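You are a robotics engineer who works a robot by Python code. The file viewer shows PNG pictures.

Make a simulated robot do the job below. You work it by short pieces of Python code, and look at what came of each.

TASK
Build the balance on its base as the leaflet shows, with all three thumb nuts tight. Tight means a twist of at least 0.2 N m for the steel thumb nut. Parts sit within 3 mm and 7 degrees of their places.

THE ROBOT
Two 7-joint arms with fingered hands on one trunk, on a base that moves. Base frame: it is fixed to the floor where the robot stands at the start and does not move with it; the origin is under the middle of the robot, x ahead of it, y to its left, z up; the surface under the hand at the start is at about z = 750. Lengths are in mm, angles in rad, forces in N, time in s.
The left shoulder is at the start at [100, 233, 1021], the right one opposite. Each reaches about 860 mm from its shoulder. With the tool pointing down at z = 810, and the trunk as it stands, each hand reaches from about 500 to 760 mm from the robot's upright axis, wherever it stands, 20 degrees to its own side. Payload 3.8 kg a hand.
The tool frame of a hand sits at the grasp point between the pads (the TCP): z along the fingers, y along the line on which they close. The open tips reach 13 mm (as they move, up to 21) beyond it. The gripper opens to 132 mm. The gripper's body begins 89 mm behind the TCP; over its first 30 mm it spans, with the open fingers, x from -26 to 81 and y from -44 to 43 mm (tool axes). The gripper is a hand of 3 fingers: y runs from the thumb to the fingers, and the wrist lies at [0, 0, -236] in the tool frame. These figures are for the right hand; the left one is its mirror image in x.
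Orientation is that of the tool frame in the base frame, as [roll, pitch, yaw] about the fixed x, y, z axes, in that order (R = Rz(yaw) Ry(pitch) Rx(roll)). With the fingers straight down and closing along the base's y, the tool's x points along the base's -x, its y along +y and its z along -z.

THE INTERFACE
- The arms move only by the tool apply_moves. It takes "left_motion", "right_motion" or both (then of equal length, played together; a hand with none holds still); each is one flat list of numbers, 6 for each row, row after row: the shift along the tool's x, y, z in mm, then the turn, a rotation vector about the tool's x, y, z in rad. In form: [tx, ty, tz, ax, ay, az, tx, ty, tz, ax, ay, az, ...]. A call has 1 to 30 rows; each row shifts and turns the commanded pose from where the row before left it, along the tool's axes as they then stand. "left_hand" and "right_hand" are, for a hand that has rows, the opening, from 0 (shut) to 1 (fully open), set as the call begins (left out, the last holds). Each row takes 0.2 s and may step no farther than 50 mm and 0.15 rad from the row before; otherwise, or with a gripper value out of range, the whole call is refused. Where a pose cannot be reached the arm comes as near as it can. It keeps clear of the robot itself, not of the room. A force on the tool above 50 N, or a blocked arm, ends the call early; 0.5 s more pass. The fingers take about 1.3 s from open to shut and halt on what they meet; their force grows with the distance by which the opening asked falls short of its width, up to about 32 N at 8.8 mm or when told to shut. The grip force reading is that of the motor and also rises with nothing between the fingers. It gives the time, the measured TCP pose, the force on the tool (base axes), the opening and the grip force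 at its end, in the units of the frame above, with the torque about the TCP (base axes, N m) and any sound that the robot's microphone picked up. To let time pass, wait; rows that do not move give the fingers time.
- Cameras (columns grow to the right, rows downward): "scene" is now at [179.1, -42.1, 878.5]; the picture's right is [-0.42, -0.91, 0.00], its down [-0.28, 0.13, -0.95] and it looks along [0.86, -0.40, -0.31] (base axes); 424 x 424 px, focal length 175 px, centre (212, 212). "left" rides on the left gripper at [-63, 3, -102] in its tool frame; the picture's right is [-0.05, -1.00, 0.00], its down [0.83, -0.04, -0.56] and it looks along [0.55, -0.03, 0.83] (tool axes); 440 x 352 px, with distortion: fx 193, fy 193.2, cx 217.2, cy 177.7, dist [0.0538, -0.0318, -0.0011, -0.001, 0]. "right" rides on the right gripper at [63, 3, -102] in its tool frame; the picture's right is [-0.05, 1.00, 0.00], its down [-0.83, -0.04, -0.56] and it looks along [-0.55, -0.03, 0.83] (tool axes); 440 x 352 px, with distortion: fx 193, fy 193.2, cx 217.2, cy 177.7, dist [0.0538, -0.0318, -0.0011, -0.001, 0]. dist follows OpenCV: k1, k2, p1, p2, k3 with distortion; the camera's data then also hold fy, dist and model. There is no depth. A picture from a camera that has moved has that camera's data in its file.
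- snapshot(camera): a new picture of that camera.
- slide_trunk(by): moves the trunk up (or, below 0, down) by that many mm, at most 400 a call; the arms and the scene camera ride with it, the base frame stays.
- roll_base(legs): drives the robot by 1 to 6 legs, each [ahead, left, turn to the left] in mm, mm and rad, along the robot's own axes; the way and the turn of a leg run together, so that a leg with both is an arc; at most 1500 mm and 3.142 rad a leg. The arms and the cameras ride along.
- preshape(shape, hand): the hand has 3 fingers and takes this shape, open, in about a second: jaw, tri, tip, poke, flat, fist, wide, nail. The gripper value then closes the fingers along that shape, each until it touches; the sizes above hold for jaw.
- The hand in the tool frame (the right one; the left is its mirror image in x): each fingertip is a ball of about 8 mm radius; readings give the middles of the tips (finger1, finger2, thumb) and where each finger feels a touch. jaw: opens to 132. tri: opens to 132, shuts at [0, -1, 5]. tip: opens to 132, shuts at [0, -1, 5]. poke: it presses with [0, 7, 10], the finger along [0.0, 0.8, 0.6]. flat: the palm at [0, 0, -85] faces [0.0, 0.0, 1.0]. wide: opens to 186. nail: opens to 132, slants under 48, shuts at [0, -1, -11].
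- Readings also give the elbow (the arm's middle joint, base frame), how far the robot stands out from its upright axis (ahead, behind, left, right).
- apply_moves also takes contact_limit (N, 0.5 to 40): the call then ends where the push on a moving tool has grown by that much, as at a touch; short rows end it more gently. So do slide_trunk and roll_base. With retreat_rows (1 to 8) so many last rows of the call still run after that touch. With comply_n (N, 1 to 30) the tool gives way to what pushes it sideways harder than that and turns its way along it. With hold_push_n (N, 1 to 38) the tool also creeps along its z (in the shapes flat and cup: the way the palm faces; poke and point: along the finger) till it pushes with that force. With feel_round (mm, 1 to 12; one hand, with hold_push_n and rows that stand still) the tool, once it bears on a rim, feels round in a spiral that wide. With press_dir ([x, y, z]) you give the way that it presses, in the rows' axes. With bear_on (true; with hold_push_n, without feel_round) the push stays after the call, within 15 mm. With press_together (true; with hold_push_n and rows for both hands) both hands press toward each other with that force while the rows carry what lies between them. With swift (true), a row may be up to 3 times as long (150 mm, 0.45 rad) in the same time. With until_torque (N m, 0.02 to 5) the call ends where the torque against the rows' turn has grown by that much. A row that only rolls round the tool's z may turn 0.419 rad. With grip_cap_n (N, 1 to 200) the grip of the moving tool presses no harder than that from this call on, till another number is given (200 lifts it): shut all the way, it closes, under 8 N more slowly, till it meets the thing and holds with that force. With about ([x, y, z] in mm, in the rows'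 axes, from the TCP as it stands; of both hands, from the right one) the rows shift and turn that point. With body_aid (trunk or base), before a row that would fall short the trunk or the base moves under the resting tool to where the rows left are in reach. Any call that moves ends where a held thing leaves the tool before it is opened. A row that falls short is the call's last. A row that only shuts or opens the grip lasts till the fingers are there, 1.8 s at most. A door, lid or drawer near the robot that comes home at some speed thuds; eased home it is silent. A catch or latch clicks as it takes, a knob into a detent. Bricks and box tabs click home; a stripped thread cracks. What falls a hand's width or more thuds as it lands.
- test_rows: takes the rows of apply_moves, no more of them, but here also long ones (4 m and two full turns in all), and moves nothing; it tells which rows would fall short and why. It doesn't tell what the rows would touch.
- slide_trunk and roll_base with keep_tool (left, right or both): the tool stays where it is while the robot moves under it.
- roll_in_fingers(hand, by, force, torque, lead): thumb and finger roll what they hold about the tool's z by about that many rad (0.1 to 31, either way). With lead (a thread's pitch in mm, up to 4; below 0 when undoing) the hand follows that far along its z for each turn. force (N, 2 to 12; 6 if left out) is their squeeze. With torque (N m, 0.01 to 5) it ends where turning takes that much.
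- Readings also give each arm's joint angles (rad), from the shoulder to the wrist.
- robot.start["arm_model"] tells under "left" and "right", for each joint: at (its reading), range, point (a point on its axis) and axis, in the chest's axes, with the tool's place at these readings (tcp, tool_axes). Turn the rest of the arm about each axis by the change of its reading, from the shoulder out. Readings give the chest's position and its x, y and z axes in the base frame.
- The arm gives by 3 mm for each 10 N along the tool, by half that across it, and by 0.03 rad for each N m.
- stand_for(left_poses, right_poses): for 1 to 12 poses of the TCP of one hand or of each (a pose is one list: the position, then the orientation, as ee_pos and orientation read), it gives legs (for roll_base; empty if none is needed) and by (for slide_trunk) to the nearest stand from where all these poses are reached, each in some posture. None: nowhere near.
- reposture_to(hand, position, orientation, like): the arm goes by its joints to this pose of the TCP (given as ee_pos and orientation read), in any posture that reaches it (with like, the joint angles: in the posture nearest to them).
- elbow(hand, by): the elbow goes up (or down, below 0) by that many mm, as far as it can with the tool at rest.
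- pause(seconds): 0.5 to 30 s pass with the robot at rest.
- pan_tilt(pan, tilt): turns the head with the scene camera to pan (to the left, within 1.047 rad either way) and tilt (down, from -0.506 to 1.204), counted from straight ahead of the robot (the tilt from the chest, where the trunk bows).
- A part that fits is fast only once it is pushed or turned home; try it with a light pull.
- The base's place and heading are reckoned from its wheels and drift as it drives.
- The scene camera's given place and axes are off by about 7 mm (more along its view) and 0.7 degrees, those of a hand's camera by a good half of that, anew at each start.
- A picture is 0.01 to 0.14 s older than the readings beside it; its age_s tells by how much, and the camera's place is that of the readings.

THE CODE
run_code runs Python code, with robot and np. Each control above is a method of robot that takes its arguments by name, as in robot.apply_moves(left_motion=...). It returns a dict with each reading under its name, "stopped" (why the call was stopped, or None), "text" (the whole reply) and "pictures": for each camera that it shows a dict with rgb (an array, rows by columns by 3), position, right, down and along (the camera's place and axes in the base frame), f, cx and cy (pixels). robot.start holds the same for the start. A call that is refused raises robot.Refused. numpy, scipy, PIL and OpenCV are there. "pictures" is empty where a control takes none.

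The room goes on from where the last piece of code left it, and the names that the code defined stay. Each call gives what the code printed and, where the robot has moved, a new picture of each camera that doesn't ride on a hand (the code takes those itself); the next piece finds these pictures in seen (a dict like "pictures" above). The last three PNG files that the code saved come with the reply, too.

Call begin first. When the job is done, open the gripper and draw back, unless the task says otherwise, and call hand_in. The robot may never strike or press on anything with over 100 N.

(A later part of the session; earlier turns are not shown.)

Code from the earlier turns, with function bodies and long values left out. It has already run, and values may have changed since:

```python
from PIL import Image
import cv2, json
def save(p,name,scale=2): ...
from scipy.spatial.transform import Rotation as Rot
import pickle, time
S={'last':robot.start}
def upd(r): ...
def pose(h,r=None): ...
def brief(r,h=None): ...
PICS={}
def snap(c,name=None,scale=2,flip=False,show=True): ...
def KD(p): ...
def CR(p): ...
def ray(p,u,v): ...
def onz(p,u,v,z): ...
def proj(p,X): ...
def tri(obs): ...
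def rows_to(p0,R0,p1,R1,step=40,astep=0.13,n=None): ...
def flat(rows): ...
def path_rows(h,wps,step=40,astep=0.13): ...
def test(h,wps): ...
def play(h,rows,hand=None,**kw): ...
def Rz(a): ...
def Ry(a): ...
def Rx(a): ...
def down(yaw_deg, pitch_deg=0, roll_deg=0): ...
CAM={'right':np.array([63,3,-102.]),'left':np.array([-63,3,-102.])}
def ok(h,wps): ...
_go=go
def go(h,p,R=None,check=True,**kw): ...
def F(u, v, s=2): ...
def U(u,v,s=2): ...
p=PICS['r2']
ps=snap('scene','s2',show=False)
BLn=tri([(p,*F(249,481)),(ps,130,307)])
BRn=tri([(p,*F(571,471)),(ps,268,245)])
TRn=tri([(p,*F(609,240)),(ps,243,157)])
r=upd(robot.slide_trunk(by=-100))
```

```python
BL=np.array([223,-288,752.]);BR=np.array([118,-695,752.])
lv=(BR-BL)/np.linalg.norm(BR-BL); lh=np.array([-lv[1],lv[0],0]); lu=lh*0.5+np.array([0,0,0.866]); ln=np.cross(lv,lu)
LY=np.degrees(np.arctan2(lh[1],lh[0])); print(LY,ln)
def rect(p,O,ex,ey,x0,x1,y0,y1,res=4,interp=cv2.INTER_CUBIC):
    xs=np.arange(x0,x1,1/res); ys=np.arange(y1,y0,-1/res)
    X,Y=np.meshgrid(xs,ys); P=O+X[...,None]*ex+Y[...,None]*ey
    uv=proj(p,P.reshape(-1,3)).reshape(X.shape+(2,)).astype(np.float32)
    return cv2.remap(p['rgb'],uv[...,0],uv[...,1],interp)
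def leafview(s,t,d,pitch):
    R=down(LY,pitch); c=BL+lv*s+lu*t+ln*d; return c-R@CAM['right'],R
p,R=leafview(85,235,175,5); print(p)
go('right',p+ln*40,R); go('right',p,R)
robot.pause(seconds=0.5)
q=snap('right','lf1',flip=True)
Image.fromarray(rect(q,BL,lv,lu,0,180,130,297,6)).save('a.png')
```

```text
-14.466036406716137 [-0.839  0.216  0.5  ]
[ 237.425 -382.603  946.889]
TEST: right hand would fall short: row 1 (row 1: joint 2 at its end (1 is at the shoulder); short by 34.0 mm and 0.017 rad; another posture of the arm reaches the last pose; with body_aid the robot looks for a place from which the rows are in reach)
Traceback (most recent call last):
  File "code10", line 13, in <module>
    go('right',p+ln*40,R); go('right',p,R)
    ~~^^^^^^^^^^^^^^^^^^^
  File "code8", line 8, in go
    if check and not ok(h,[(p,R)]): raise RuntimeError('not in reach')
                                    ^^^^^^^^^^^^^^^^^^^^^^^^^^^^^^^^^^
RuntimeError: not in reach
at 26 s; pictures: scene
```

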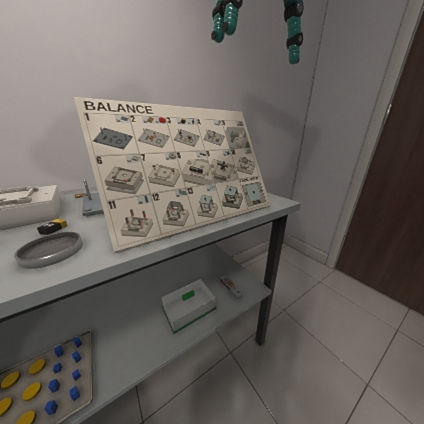

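```python
from scipy.optimize import least_squares
AM=robot.start['arm_model']
def chest(r=None):
    r=r or S['last']; A=np.array(r['chest axes'],float).T
    u,s,vt=np.linalg.svd(A); return np.array(r['chest position'],float),u@vt
def fk(h,q,ch=None,pts=False):
    m=AM[h]; c,A=ch or chest()
    R=np.eye(3);t=np.zeros(3);P=[]
    for i in range(7):
        a=np.array(m['axis'][i]);a=a/np.linalg.norm(a);pt=np.array(m['point'][i])
        P.append(c+A@(R@pt+t))
        Ri=Rot.from_rotvec(a*(q[i]-m['at'][i])).as_matrix()
        t=t+R@(pt-Ri@pt);R=R@Ri
    p=c+A@(R@np.array(m['tcp'])+t);Rt=A@R@np.array(m['tool_axes']).T
    return (p,Rt,np.array(P)) if pts else (p,Rt)
for h in ['left','right']:
    p,R,P=fk(h,S['last'][h+'_joint angles'],pts=True); print(p,pose(h)[0],np.abs(R-pose(h)[1]).max()); print(P)
def ik(h,p,R,q0,ch=None,w=3.0):
    rg=np.array(AM[h]['range']);mid=rg.mean(1);hw=(rg[:,1]-rg[:,0])/2
    ch=ch or chest()
    def f(q):
        pp,RR=fk(h,q,ch)
        e=Rot.from_matrix(RR.T@R).as_rotvec()
        x=(q-mid)/hw
        return np.r_[pp-p,e*300,w*x**3]
    s=least_squares(f,np.clip(q0,rg[:,0]+.01,rg[:,1]-.01),bounds=(rg[:,0],rg[:,1]),max_nfev=60)
    return s.x,np.linalg.norm(s.fun[:6]),np.min(np.minimum(s.x-rg[:,0],rg[:,1]-s.x))
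def iks(h,p,R,n=12,ch=None,seed=0):
    rg=np.array(AM[h]['range']);rng=np.random.default_rng(seed);out=[]
    for i in range(n):
        q,e,m=ik(h,np.array(p,float),R,rng.uniform(rg[:,0],rg[:,1]),ch)
        if e<3 and not any(np.abs(q-o[0]).max()<0.1 for o in out): out.append((q,e,m))
    out.sort(key=lambda o:-o[2]); return out
p,R=leafview(85,235,215,5)
for q,e,m in iks('right',p,R): print(q,round(m,2),fk('right',q,pts=True)[2][3])
```

```text
[ 203.783  -77.74  1049.434] [ 203.1  -76.7 1050.5] 0.00205054417825945
[[-142.951   28.903 1066.631]
 [-100.754   81.022 1082.998]
 [ -13.591  120.177 1098.033]
 [ 197.779  187.811 1148.362]
 [ 218.58   104.423 1199.086]
 [ 203.778  -77.846 1285.698]
 [ 203.817  -77.825 1230.726]]
[  78.327 -510.821 1069.729] [  78.5 -510.9 1071. ] 0.0006885393110305122
[[-223.652 -309.405 1066.673]
 [-239.081 -376.715 1066.38 ]
 [-232.11  -457.023 1119.789]
 [-188.696 -636.42  1252.903]
 [ -96.917 -610.81  1282.28 ]
 [  77.61  -510.982 1306.13 ]
 [  77.759 -510.931 1251.073]]
[ 2.237  1.167 -1.42   1.897  1.828 -1.542 -0.335] 0.47 [  -4.479 -600.93  1192.652]
[ 2.35   1.173 -1.572  1.897 -1.263  1.459  2.783] 0.22 [ -11.008 -595.381 1215.017]
[ 2.964 -0.401  2.45   1.88  -1.919 -1.365 -2.242] 0.0 [ -18.49  -150.819 1231.932]
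at 26 s; pictures: none, as the robot has not moved
```

```python
pt=np.array([70,-500,1090.]);Rt=down(LY,5)
q1,e,m=ik('right',pt,Rt,np.array([2.237,1.167,-1.42,1.897,1.828,-1.542,-0.335])); print(q1,e,m)
q0=np.array(S['last']['right_joint angles'])
for a in np.linspace(0,1,7): print(fk('right',q0+(q1-q0)*a)[0])
def eul(R): return [float(x) for x in Rot.from_matrix(R).as_euler('xyz')]
def repost(h,p,R,q):
    r=upd(robot.reposture_to(hand=h,position=[float(x) for x in p],orientation=eul(R),like=[float(x) for x in q])); brief(r,h); print(r[h+'_joint angles']); return r
repost('right',pt,Rt,q1)
```

```text
[ 2.321  1.687 -1.156  2.055  2.096 -1.886 -0.555] 0.03943745002919014 0.12094088289658966
[  78.327 -510.821 1069.729]
[  58.75  -547.542 1082.622]
[  46.868 -565.607 1081.781]
[  46.757 -564.472 1074.999]
[  55.22  -547.799 1071.245]
[  65.077 -523.138 1075.841]
[  70.013 -500.001 1089.974]
right pos [69.5, -500.3, 1089.6] ori [3.138, 0.086, 2.888] F [-0.2, 0.7, 0.0] T [0.01, -0.02, 0.0] w 131.7 gf 0.0
[2.288, 1.682, -1.108, 2.049, 2.098, -1.902, -0.553]
at 31 s; pictures: scene
```

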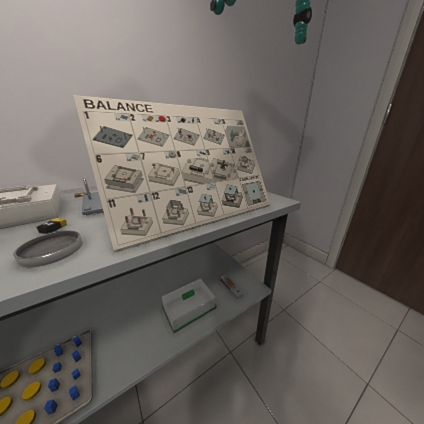

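```python
p,R=leafview(85,255,175,5); print(p)
go('right',p+ln*40,R); go('right',p,R)
robot.pause(seconds=0.5)
q=snap('right','lf1',flip=True)
Image.fromarray(rect(q,BL,lv,lu,0,180,130,297,6)).save('a.png')
```

```text
[ 247.108 -385.101  964.209]
right at [ 214.  -377.9  983.7] err 1.6 mm 0.006 rad F [0.1, -0.5, 0.3] w 131.7 gf 0.1
right at [ 245.9 -385.6  963.4] err 1.5 mm 0.002 rad F [-0.3, -0.4, 0.0] w 131.7 gf 0.2
at 34 s; pictures: scene, lf1.png, a.png
```

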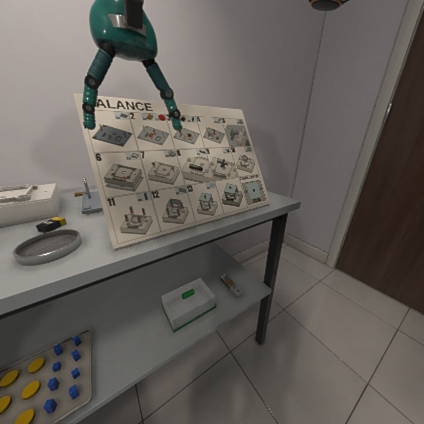

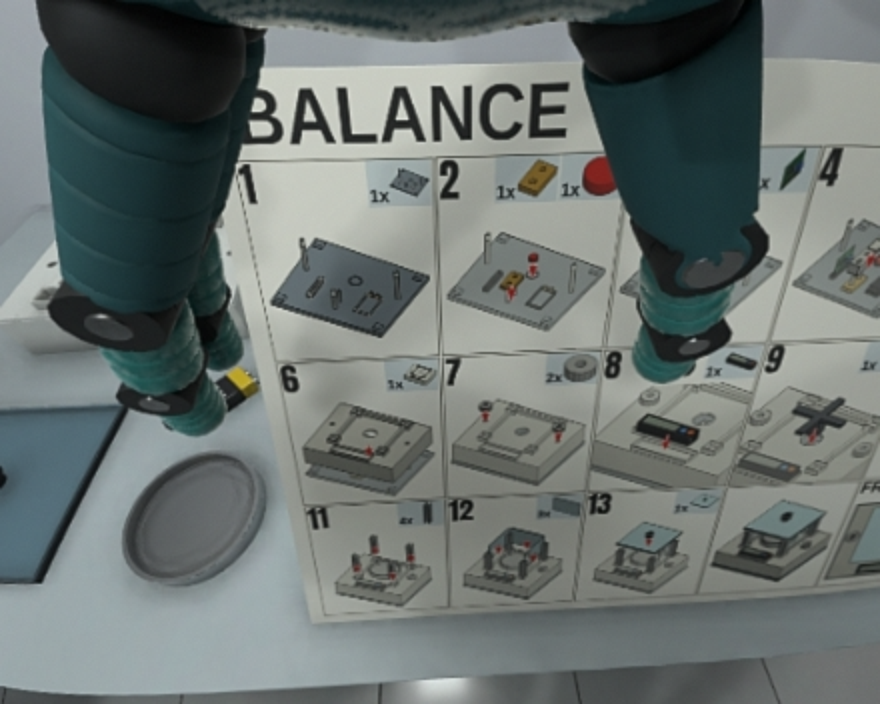

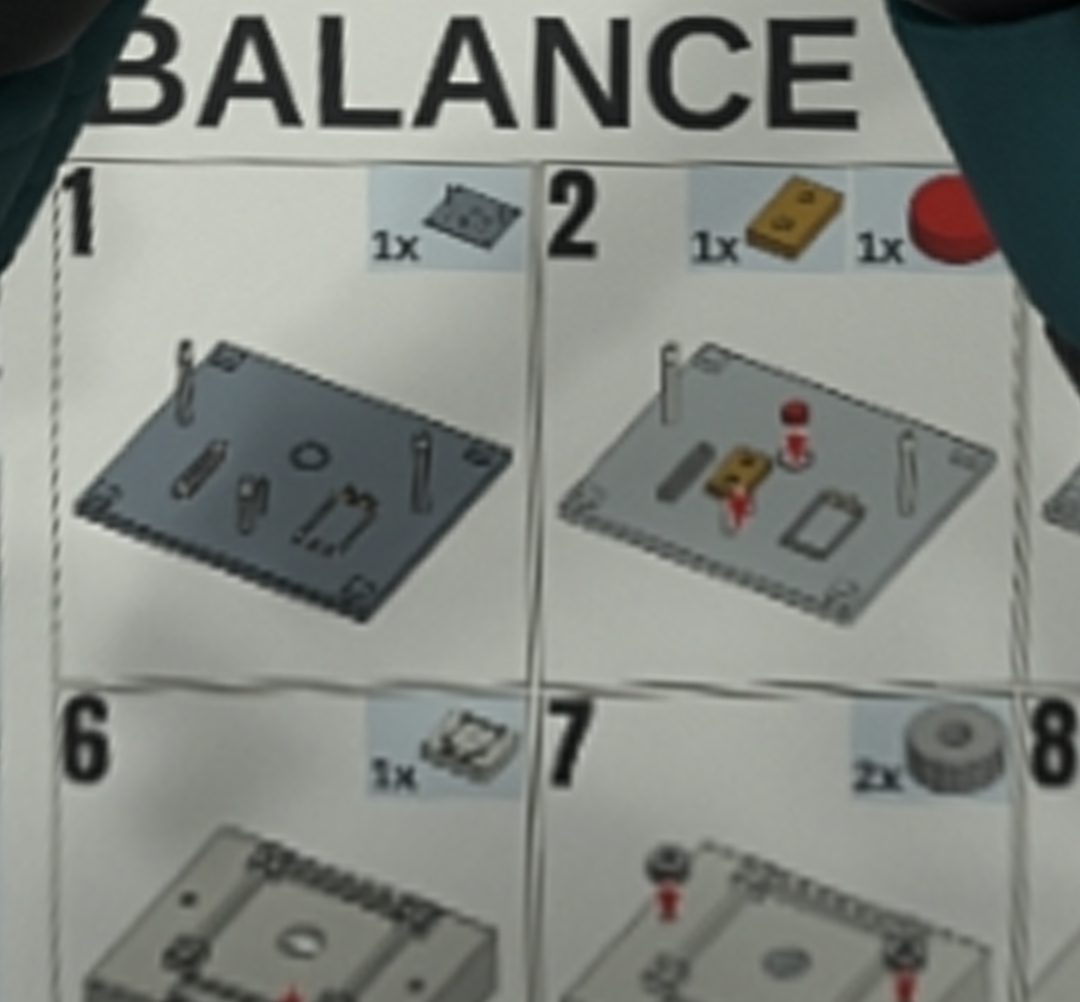

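```python
def superres(imgs):
    ref=imgs[0]; g0=cv2.GaussianBlur(cv2.cvtColor(ref,cv2.COLOR_RGB2GRAY).astype(np.float32),(0,0),3)
    acc=[ref.astype(np.float32)]
    for im in imgs[1:]:
        g=cv2.GaussianBlur(cv2.cvtColor(im,cv2.COLOR_RGB2GRAY).astype(np.float32),(0,0),3)
        W=np.eye(2,3,dtype=np.float32)
        try:
            _,W=cv2.findTransformECC(g0,g,W,cv2.MOTION_AFFINE,(3,60,1e-5),None,1)
            acc.append(cv2.warpAffine(im.astype(np.float32),W,(ref.shape[1],ref.shape[0]),flags=cv2.INTER_LINEAR+cv2.WARP_INVERSE_MAP,borderMode=cv2.BORDER_REPLICATE))
        except Exception as e: pass
    m=np.mean(acc,0); return m
def sharpen(m,s=3.5,k=1.3,gain=None):
    m=m+k*(m-cv2.GaussianBlur(m,(0,0),s)); g=gain or 235/np.percentile(m,97)
    return np.clip(m*g,0,255).astype(np.uint8)
CELL={}
def scan(n,d=148,dt=18):
    i=(n-1)%5;j=(n-1)//5; s=50+80*i;t=226-87*j; ims=[]
    for k,(a,b) in enumerate([(0,0),(3.3,2.2),(-2.8,4.1),(1.6,-3.4),(-4.3,-1.7),(0.9,6.3)]):
        p,R=leafview(s+a+3,t+dt+b,d,0)
        go('right',p,R,quiet=True,check=(k==0))
        q=robot.snapshot(camera='right')['pictures']['right']
        ims.append(rect(q,BL,lv,lu,s-43,s+43,t-46,t+46,8))
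    CELL[n]=sharpen(superres(ims)); return CELL[n]
t0=time.time()
for n in [1,2,3,4,5]: scan(n)
print(time.time()-t0)
Image.fromarray(np.hstack([CELL[1],CELL[2]])).save('a.png')
Image.fromarray(np.hstack([CELL[3],CELL[4]])).save('b.png')
Image.fromarray(CELL[5]).save('c.png')
```

```text
121.72412276268005
at 53 s; pictures: scene, a.png, b.png, c.png
```

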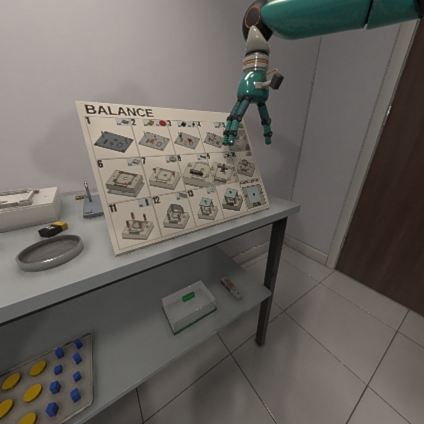

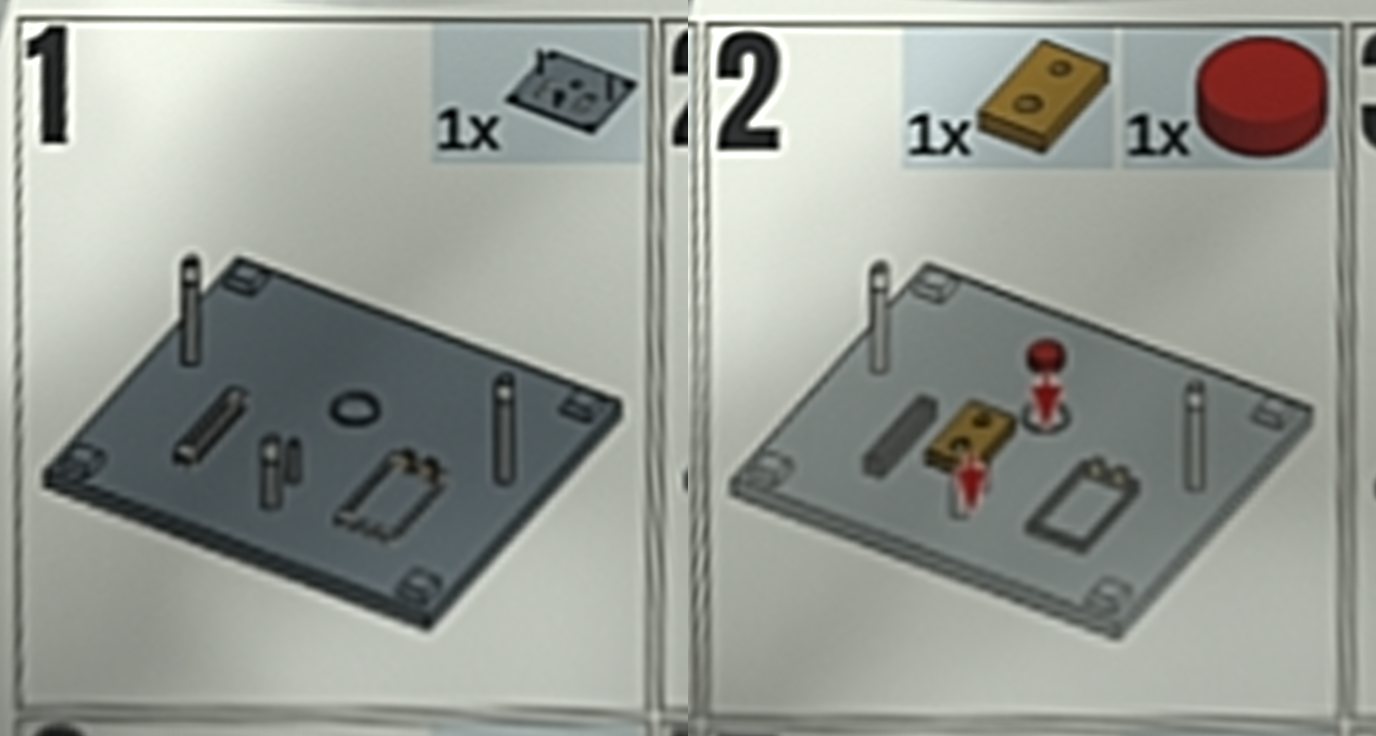

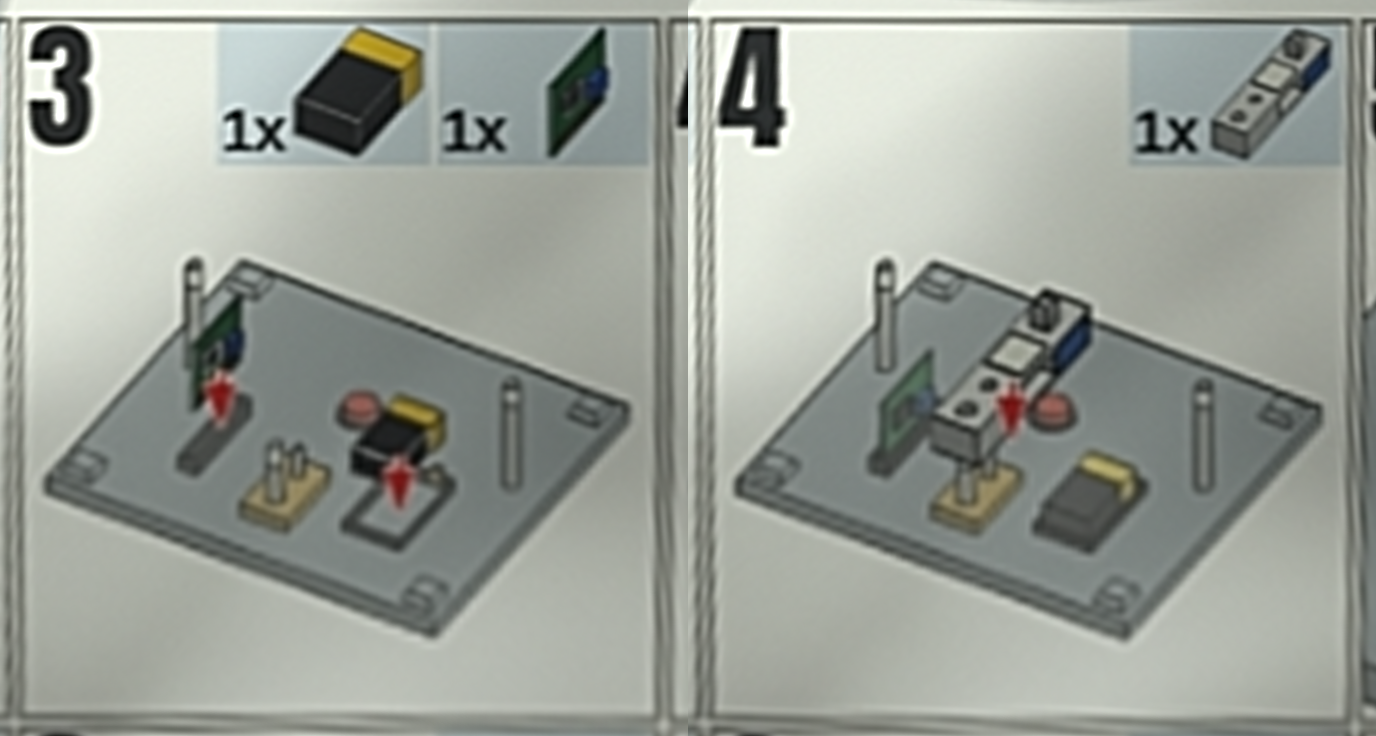

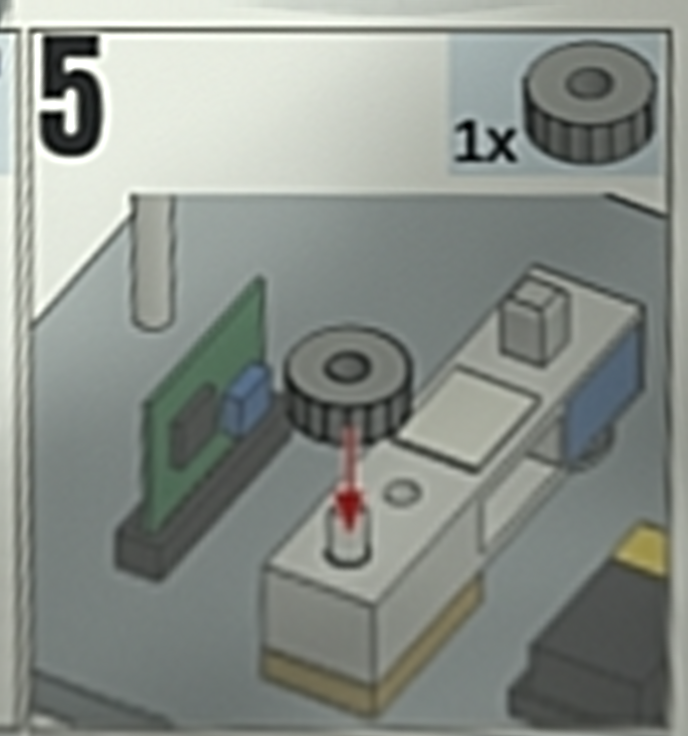

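```python
def proj(p,X):
    X=np.atleast_2d(np.array(X,float)); K,D=KD(p)
    Xc=(X-np.array(p['position']))@CR(p)
    x=Xc[:,0]/Xc[:,2];y=Xc[:,1]/Xc[:,2];r2=x*x+y*y
    k=1+D[0]*np.minimum(r2,2.5)+D[1]*np.minimum(r2,2.5)**2
    xd=x*k+2*D[2]*x*y+D[3]*(r2+2*x*x); yd=y*k+D[2]*(r2+2*y*y)+2*D[3]*x*y
    return np.c_[K[0,0]*xd+K[0,2],K[1,1]*yd+K[1,2]]
t0=time.time()
for n in [10,9,8,7,6]: scan(n)
print(time.time()-t0)
Image.fromarray(np.hstack([CELL[6],CELL[7]])).save('a.png')
Image.fromarray(np.hstack([CELL[8],CELL[9]])).save('b.png')
Image.fromarray(CELL[10]).save('c.png')
```

```text
right at [ 199.8 -426.8  859.3] err 3.5 mm 0.001 rad F [-0.1, 0.1, 0.1] w 131.7 gf 0.1
64.86905193328857
at 74 s; pictures: scene, a.png, b.png, c.png
```

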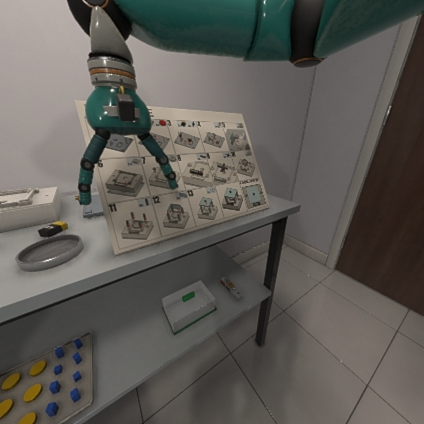

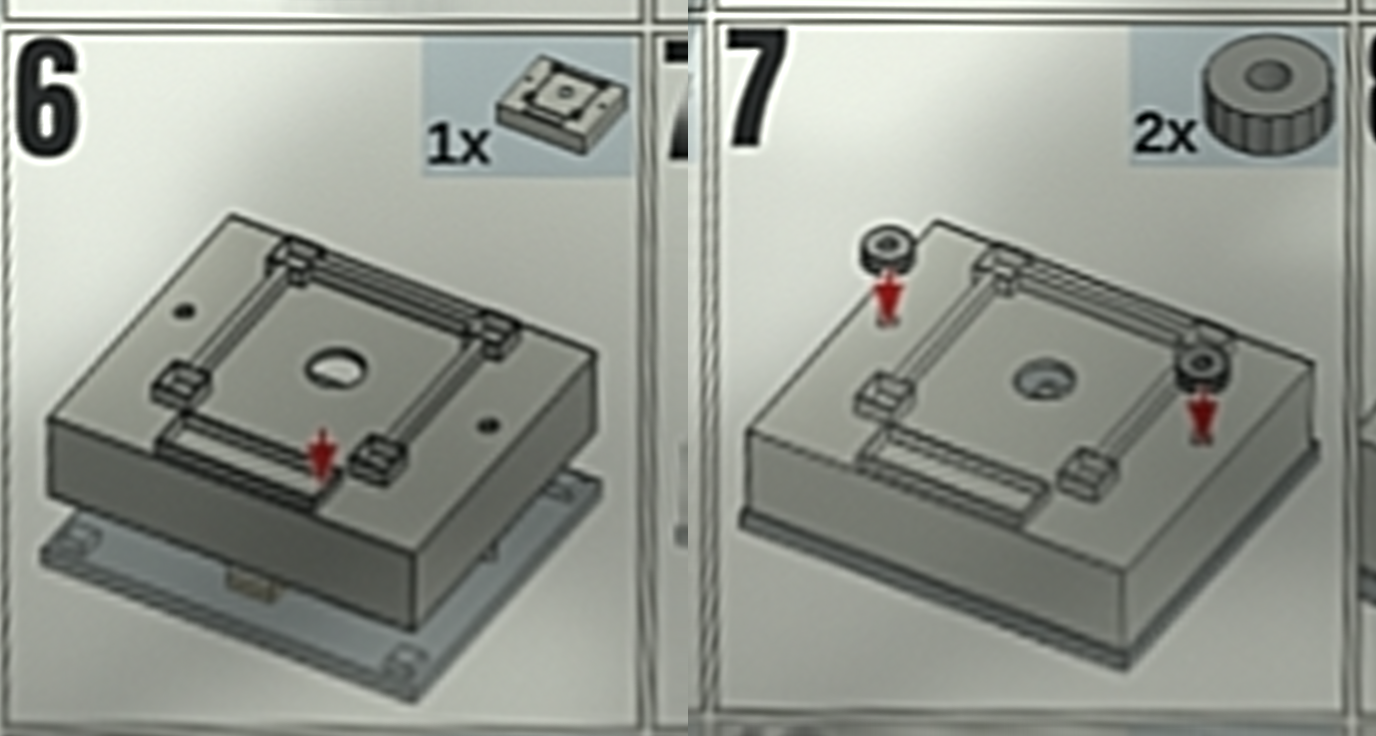

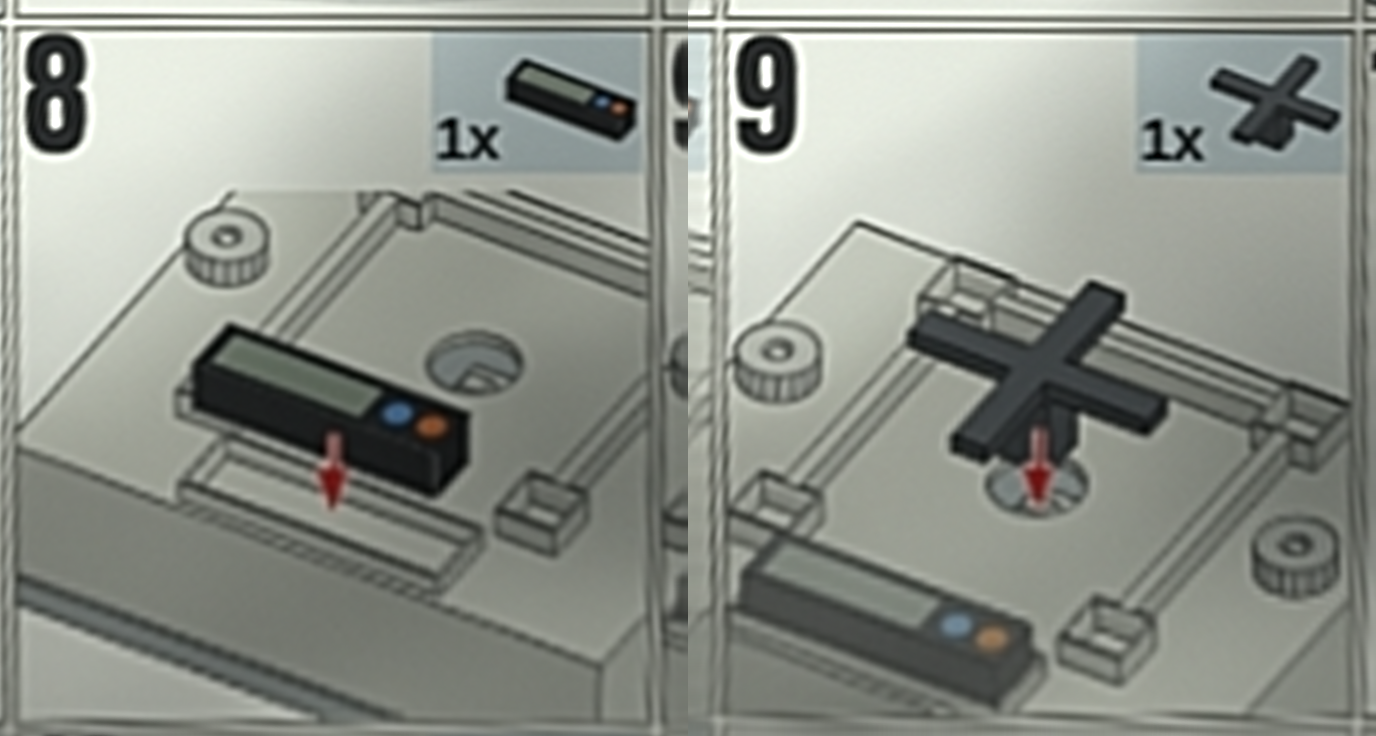

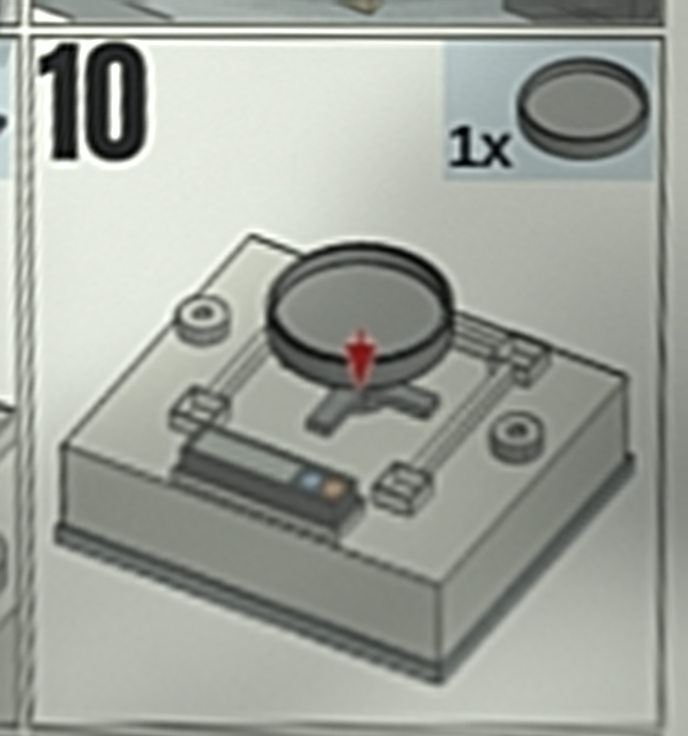

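```python
print(leafview(53,52+28,148,0)[0])
for n in [11,12,13,14,15]: scan(n,dt=28)
Image.fromarray(np.hstack([CELL[11],CELL[12]])).save('a.png')
Image.fromarray(np.hstack([CELL[13],CELL[14]])).save('b.png')
Image.fromarray(CELL[15]).save('c.png')
p,R=leafview(250,255,260,5); go('right',p,R)
```

```text
[ 184.641 -335.937  793.28 ]
right at [ 135.6 -527.2 1004.7] err 2.4 mm 0.008 rad F [-0.4, -0.6, -0.4] w 131.7 gf 0.0
at 96 s; pictures: scene, a.png, b.png, c.png
```

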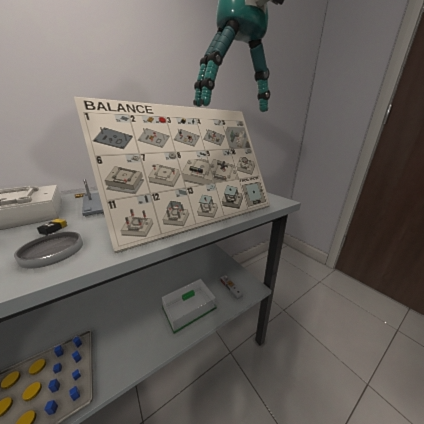

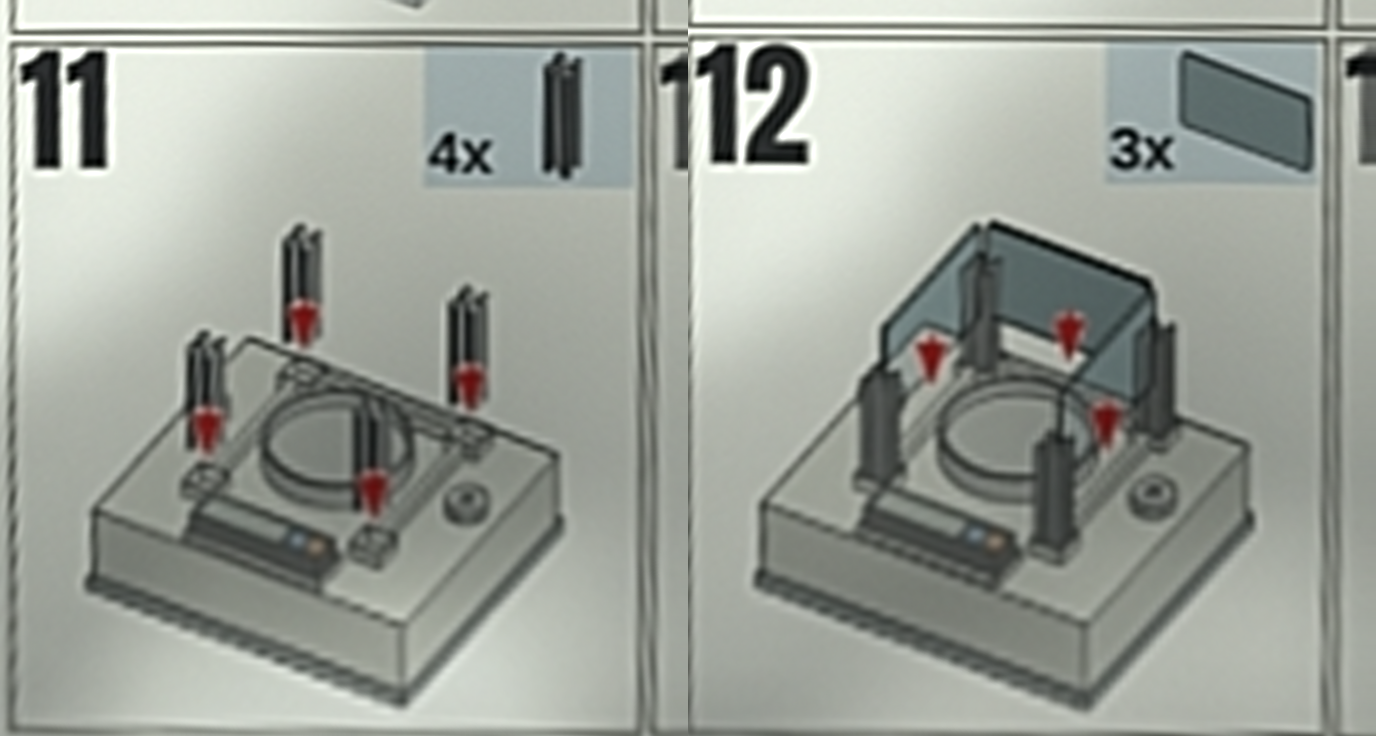

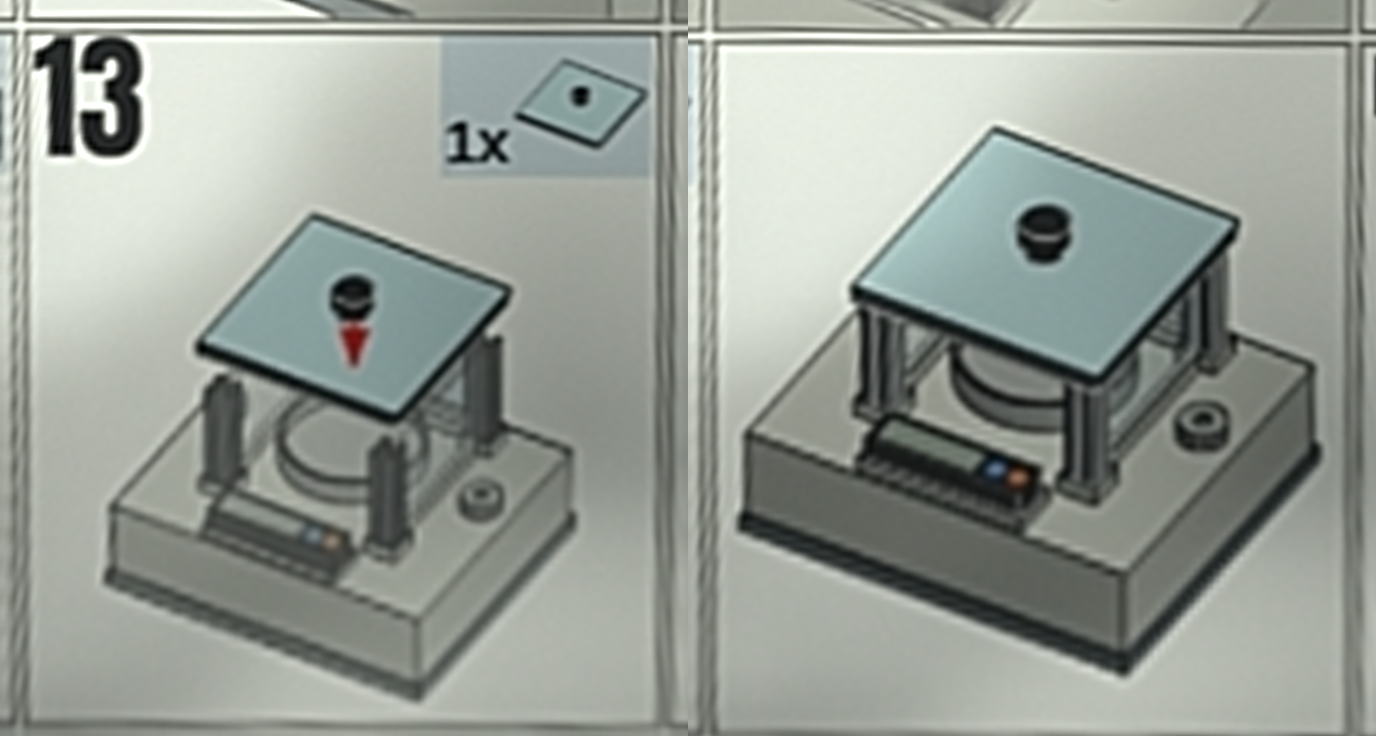

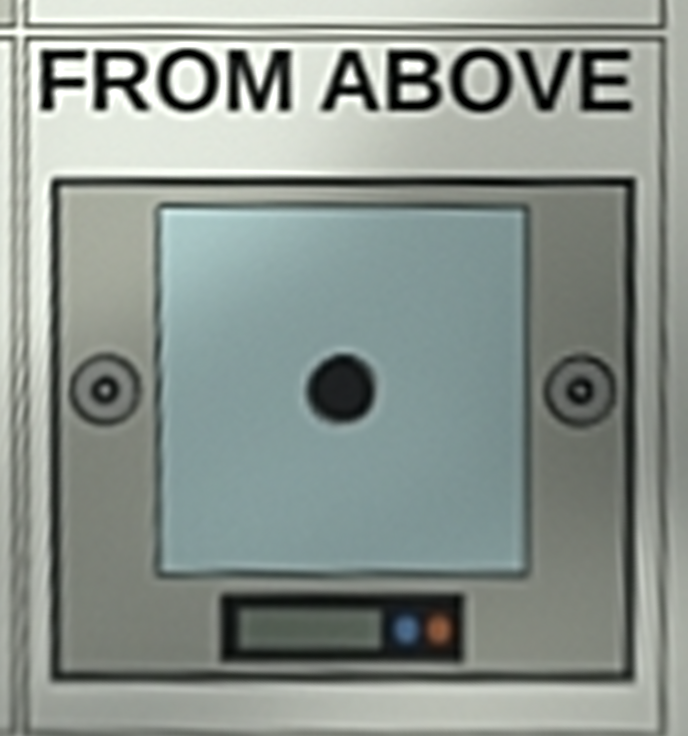

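```python
pickle.dump(CELL,open('cells.pkl','wb'))
print('feet',onz(PICS['l1'],*U(350,290),60), onz(PICS['l1'],*U(435,310),60))
print('shelf?',)
go('right',(150,-480,1070),down(LY,0))
r=upd(robot.slide_trunk(by=100)); brief(r)
O=BL.copy(); O[2]=0
RT=Rz(np.radians(LY))
def W(u,v,z): return O+RT@np.array([u,v,z],float)
def T(p): return RT.T@(np.array(p,float)-O)
print(r['robot x, y, heading'],T([*r['robot x, y, heading'][:2],0]),T([0,0,0]),T(pose('left')[0]),T(pose('right')[0]),r['stands out'])
```

```text
feet [-46.53  188.064  60.   ] [-103.6    -94.296   60.   ]
shelf?
right at [ 149.1 -479.5 1068.9] err 1.5 mm 0.008 rad F [-0.1, -0.1, -0.9] w 131.7 gf 0.0
left pos [206.1, -79.0, 1145.1] ori [3.141, -0.005, 2.908] F [0.2, -0.5, 0.1] T [-0.02, 0.03, 0.01] w 131.9 gf 0.0
right pos [149.7, -479.8, 1168.6] ori [3.138, 0.001, 2.893] F [-0.2, -0.2, 0.5] T [0.01, 0.0, 0.03] w 131.7 gf 0.0
[-242.2, -126.8, -0.235] [-490.72   39.88    0.  ] [-287.874  223.162    0.   ] [ -68.574  198.152 1145.1  ] [ -23.063 -204.03  1168.6  ] [513.0, 280.0, 467.0, 515.0]
at 99 s; pictures: scene
```

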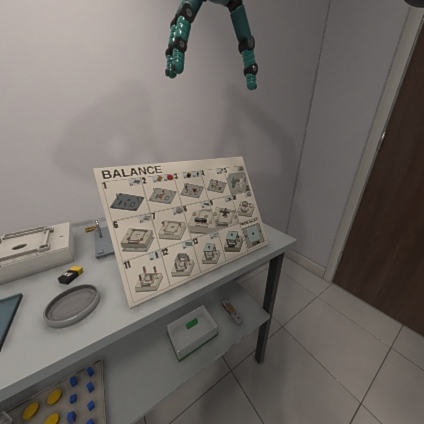

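```python
r=upd(robot.pan_tilt(pan=0,tilt=0.6)); print(r['head pan, tilt'])
snap('left','l2'); ps=snap('scene','s2',show=False); print(T(ps['position']))
go('left',W(30,330,1100),down(LY-40,-25))
snap('left','l3')
print(T(S['last']['chest position']))
```

```text
[-0.002, 0.6]
[-285.514   44.281 1049.8  ]
left at [ 335.7   23.6 1101.8] err 2.2 mm 0.004 rad F [-0.3, 0.4, 0.8] w 131.9 gf 0.1
[-501.605   39.24  1180.   ]
at 102 s; pictures: scene, l2.png, l3.png
```

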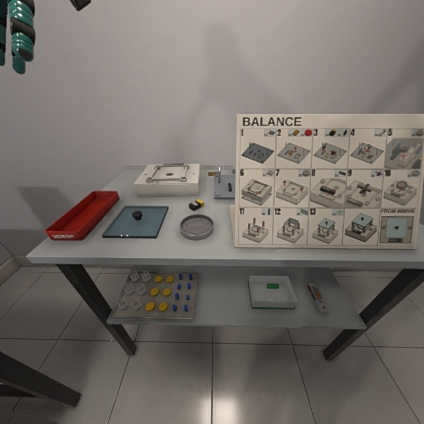

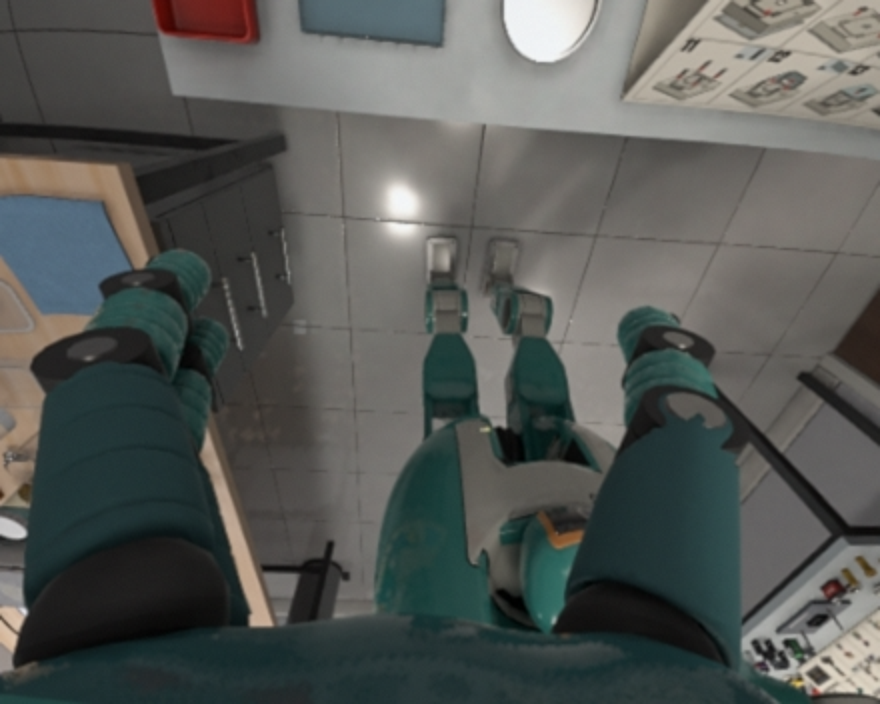

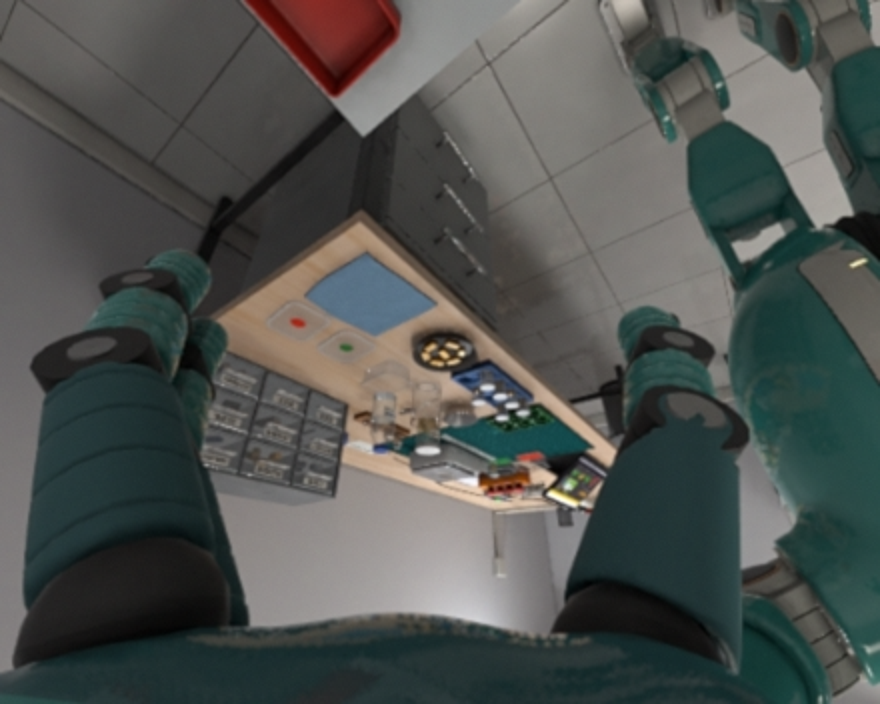

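```python
a,b=PICS['l2'],PICS['l3']
ax=T([*S['last']['robot x, y, heading'][:2],0])
for nm,pa,pb in [('mark',(485,430),(857,263)),('knee',(447,333),(722,122)),('toe',(441,238),(600,-5)),('belly low',(455,420),(802,258))]:
    X,e=tri([(a,*U(*pa)),(b,*U(*pb))]); print(nm,T(X)-ax,e)
go('left',W(-150,400,1050),down(LY+50,-25))
snap('left','l4')
```

```text
mark [118.904  71.219 875.709] [0.2, 0.2]
knee [ 90.089 102.118 562.179] [11.8, 11.8]
toe [  49.386  127.137 -179.099] [13.8, 13.8]
belly low [102.738 104.997 839.678] [3.9, 3.9]
left at [ 176.3  138.2 1050.1] err 2.0 mm 0.001 rad F [0.0, -0.4, -0.6] w 131.9 gf 0.0
at 106 s; pictures: scene, l4.png
```

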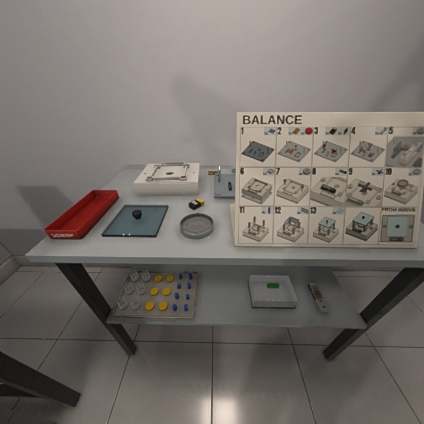

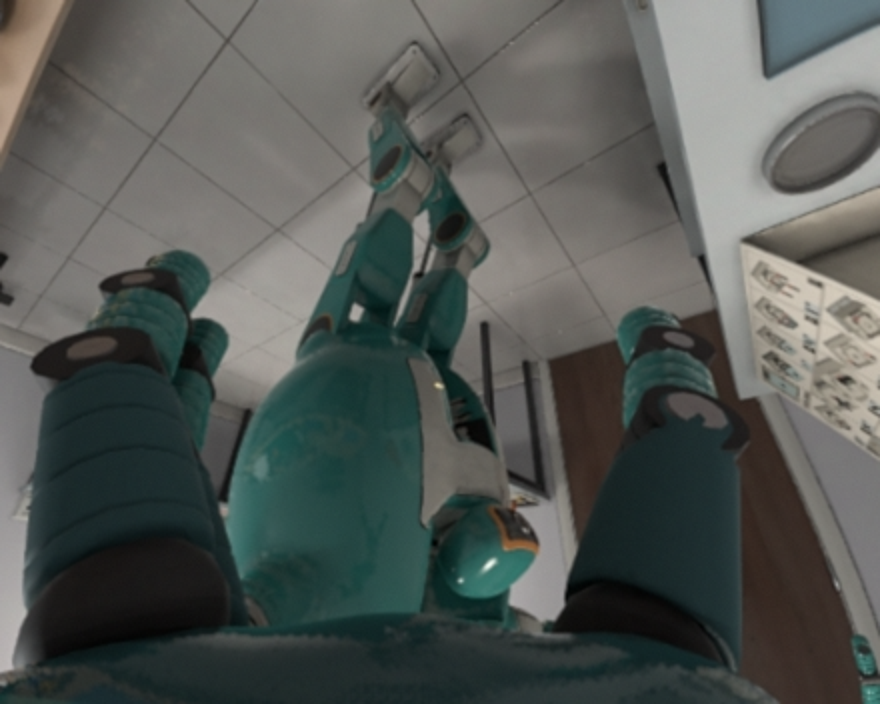

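```python
c=PICS['l4']
for nm,pa,pb in [('mark',(485,430),(438,385)),('knee',(447,333),(420,205)),('rknee',(530,338),(470,265)),('toe',(441,238),(428,55)),('head',(560,520),(522,530))]:
    X,e=tri([(a,*U(*pa)),(c,*U(*pb))]); print(nm,T(X)-ax,e)
print('edge',T(onz(a,*U(173,95),750)),T(onz(a,*U(860,157),750)))
go('left',W(-50,220,1150),down(LY,0))
r=upd(robot.roll_base(legs=[[225,0,0]])); brief(r); print(T([*r['robot x, y, heading'][:2],0]),r['robot x, y, heading'])
snap('right','r4',flip=True); snap('left','l4')
```

```text
mark [120.656  72.216 879.26 ] [1.1, 1.1]
knee [ 93.917 113.15  554.035] [13.9, 13.9]
rknee [ 83.652 -64.771 542.279] [10.7, 10.7]
toe [109.139 120.211  12.947] [1.6, 1.6]
head [ 206.733   42.484 1060.57 ] [2.4, 2.4]
edge [-31.514 479.91  750.   ] [ -33.325 -288.996  750.   ]
left at [ 230.5  -63.7 1149.3] err 1.7 mm 0.002 rad F [0.4, 0.2, -0.9] w 131.9 gf 0.2
left pos [445.8, -115.3, 1149.5] ori [3.141, 0.001, 2.887] F [-0.1, 0.0, -0.3] T [0.0, -0.03, -0.02] w 131.9 gf 0.0
right pos [362.9, -530.5, 1172.3] ori [3.139, 0.009, 2.891] F [-0.8, 0.5, 0.5] T [0.0, 0.02, 0.03] w 131.7 gf 0.1
[-270.264   48.421    0.   ] [-26.6, -173.6, -0.239]
at 110 s; pictures: scene, r4.png, l4.png
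```

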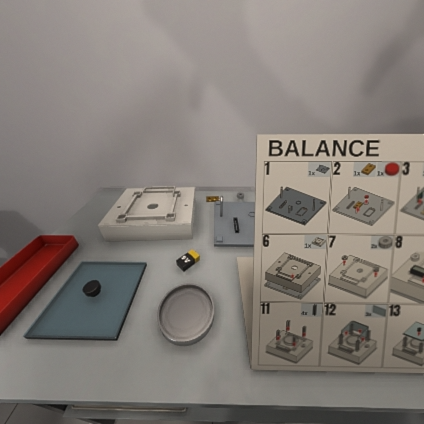

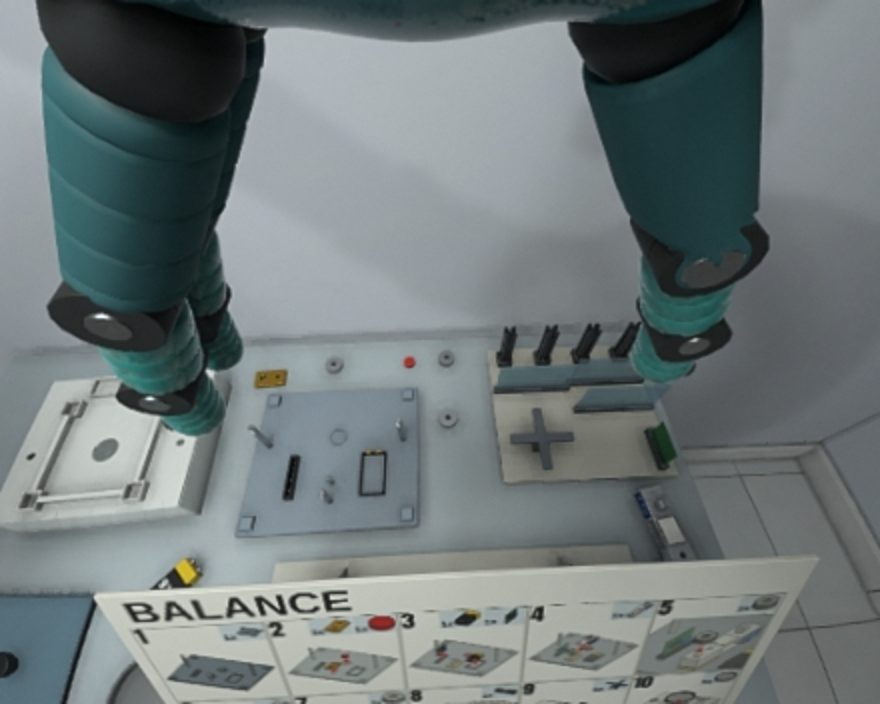

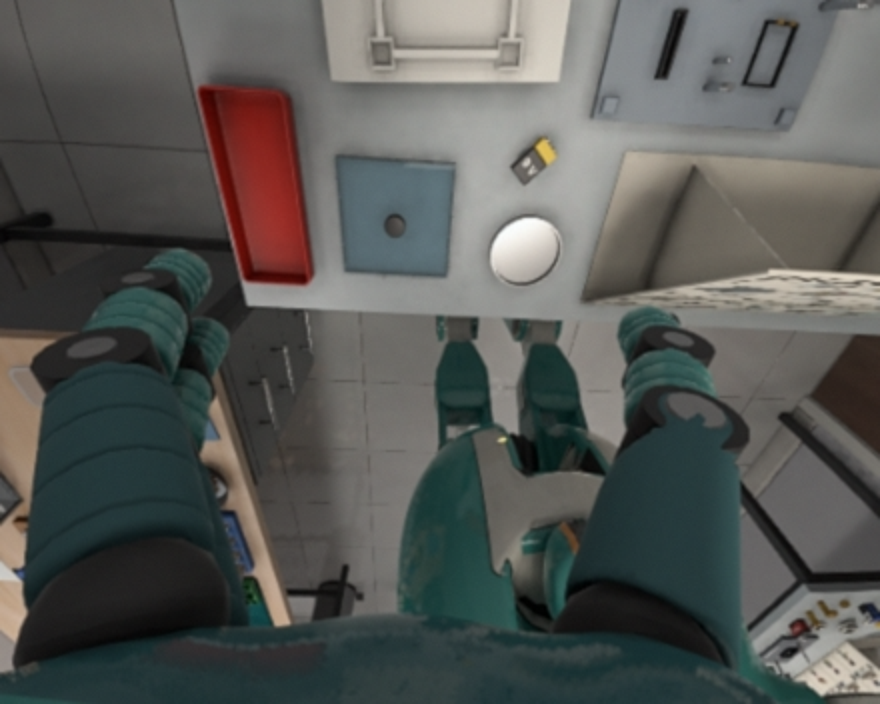

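```python
from PIL import ImageDraw
EU=RT[:,0];EV=RT[:,1]
def topmap(p,u0,u1,v0,v1,z,res=2,grid=50,img=False):
    # picture: up = +u, left = +v
    im=rect(p,W(0,0,z),-EV,EU,-v1,-v0,u0,u1,res)
    if grid is None: return im
    im=Image.fromarray(im); d=ImageDraw.Draw(im)
    for u in np.arange(np.ceil(u0/grid)*grid,u1,grid):
        y=(u1-u)*res; d.line([(0,y),(8,y)],fill=(255,255,0)); d.text((10,y-5),'%g'%u,fill=(255,255,0))
        for v in np.arange(np.ceil(v0/grid)*grid,v1,grid):
            x=(v1-v)*res; d.point([(x,y),(x+1,y),(x-1,y),(x,y+1),(x,y-1)],fill=(255,0,255))
    for v in np.arange(np.ceil(v0/grid)*grid,v1,grid):
        x=(v1-v)*res; d.line([(x,0),(x,8)],fill=(255,255,0)); d.text((x-8,10),'%g'%v,fill=(255,255,0))
    return np.array(im)
def out(im,name): Image.fromarray(im).save(name+'.png')
out(topmap(PICS['r4'],150,600,-560,150,750,2),'a')
out(topmap(PICS['l4'],-60,400,-250,520,750,1.6),'b')
```

```text
at 110 s; pictures: a.png, b.png
```

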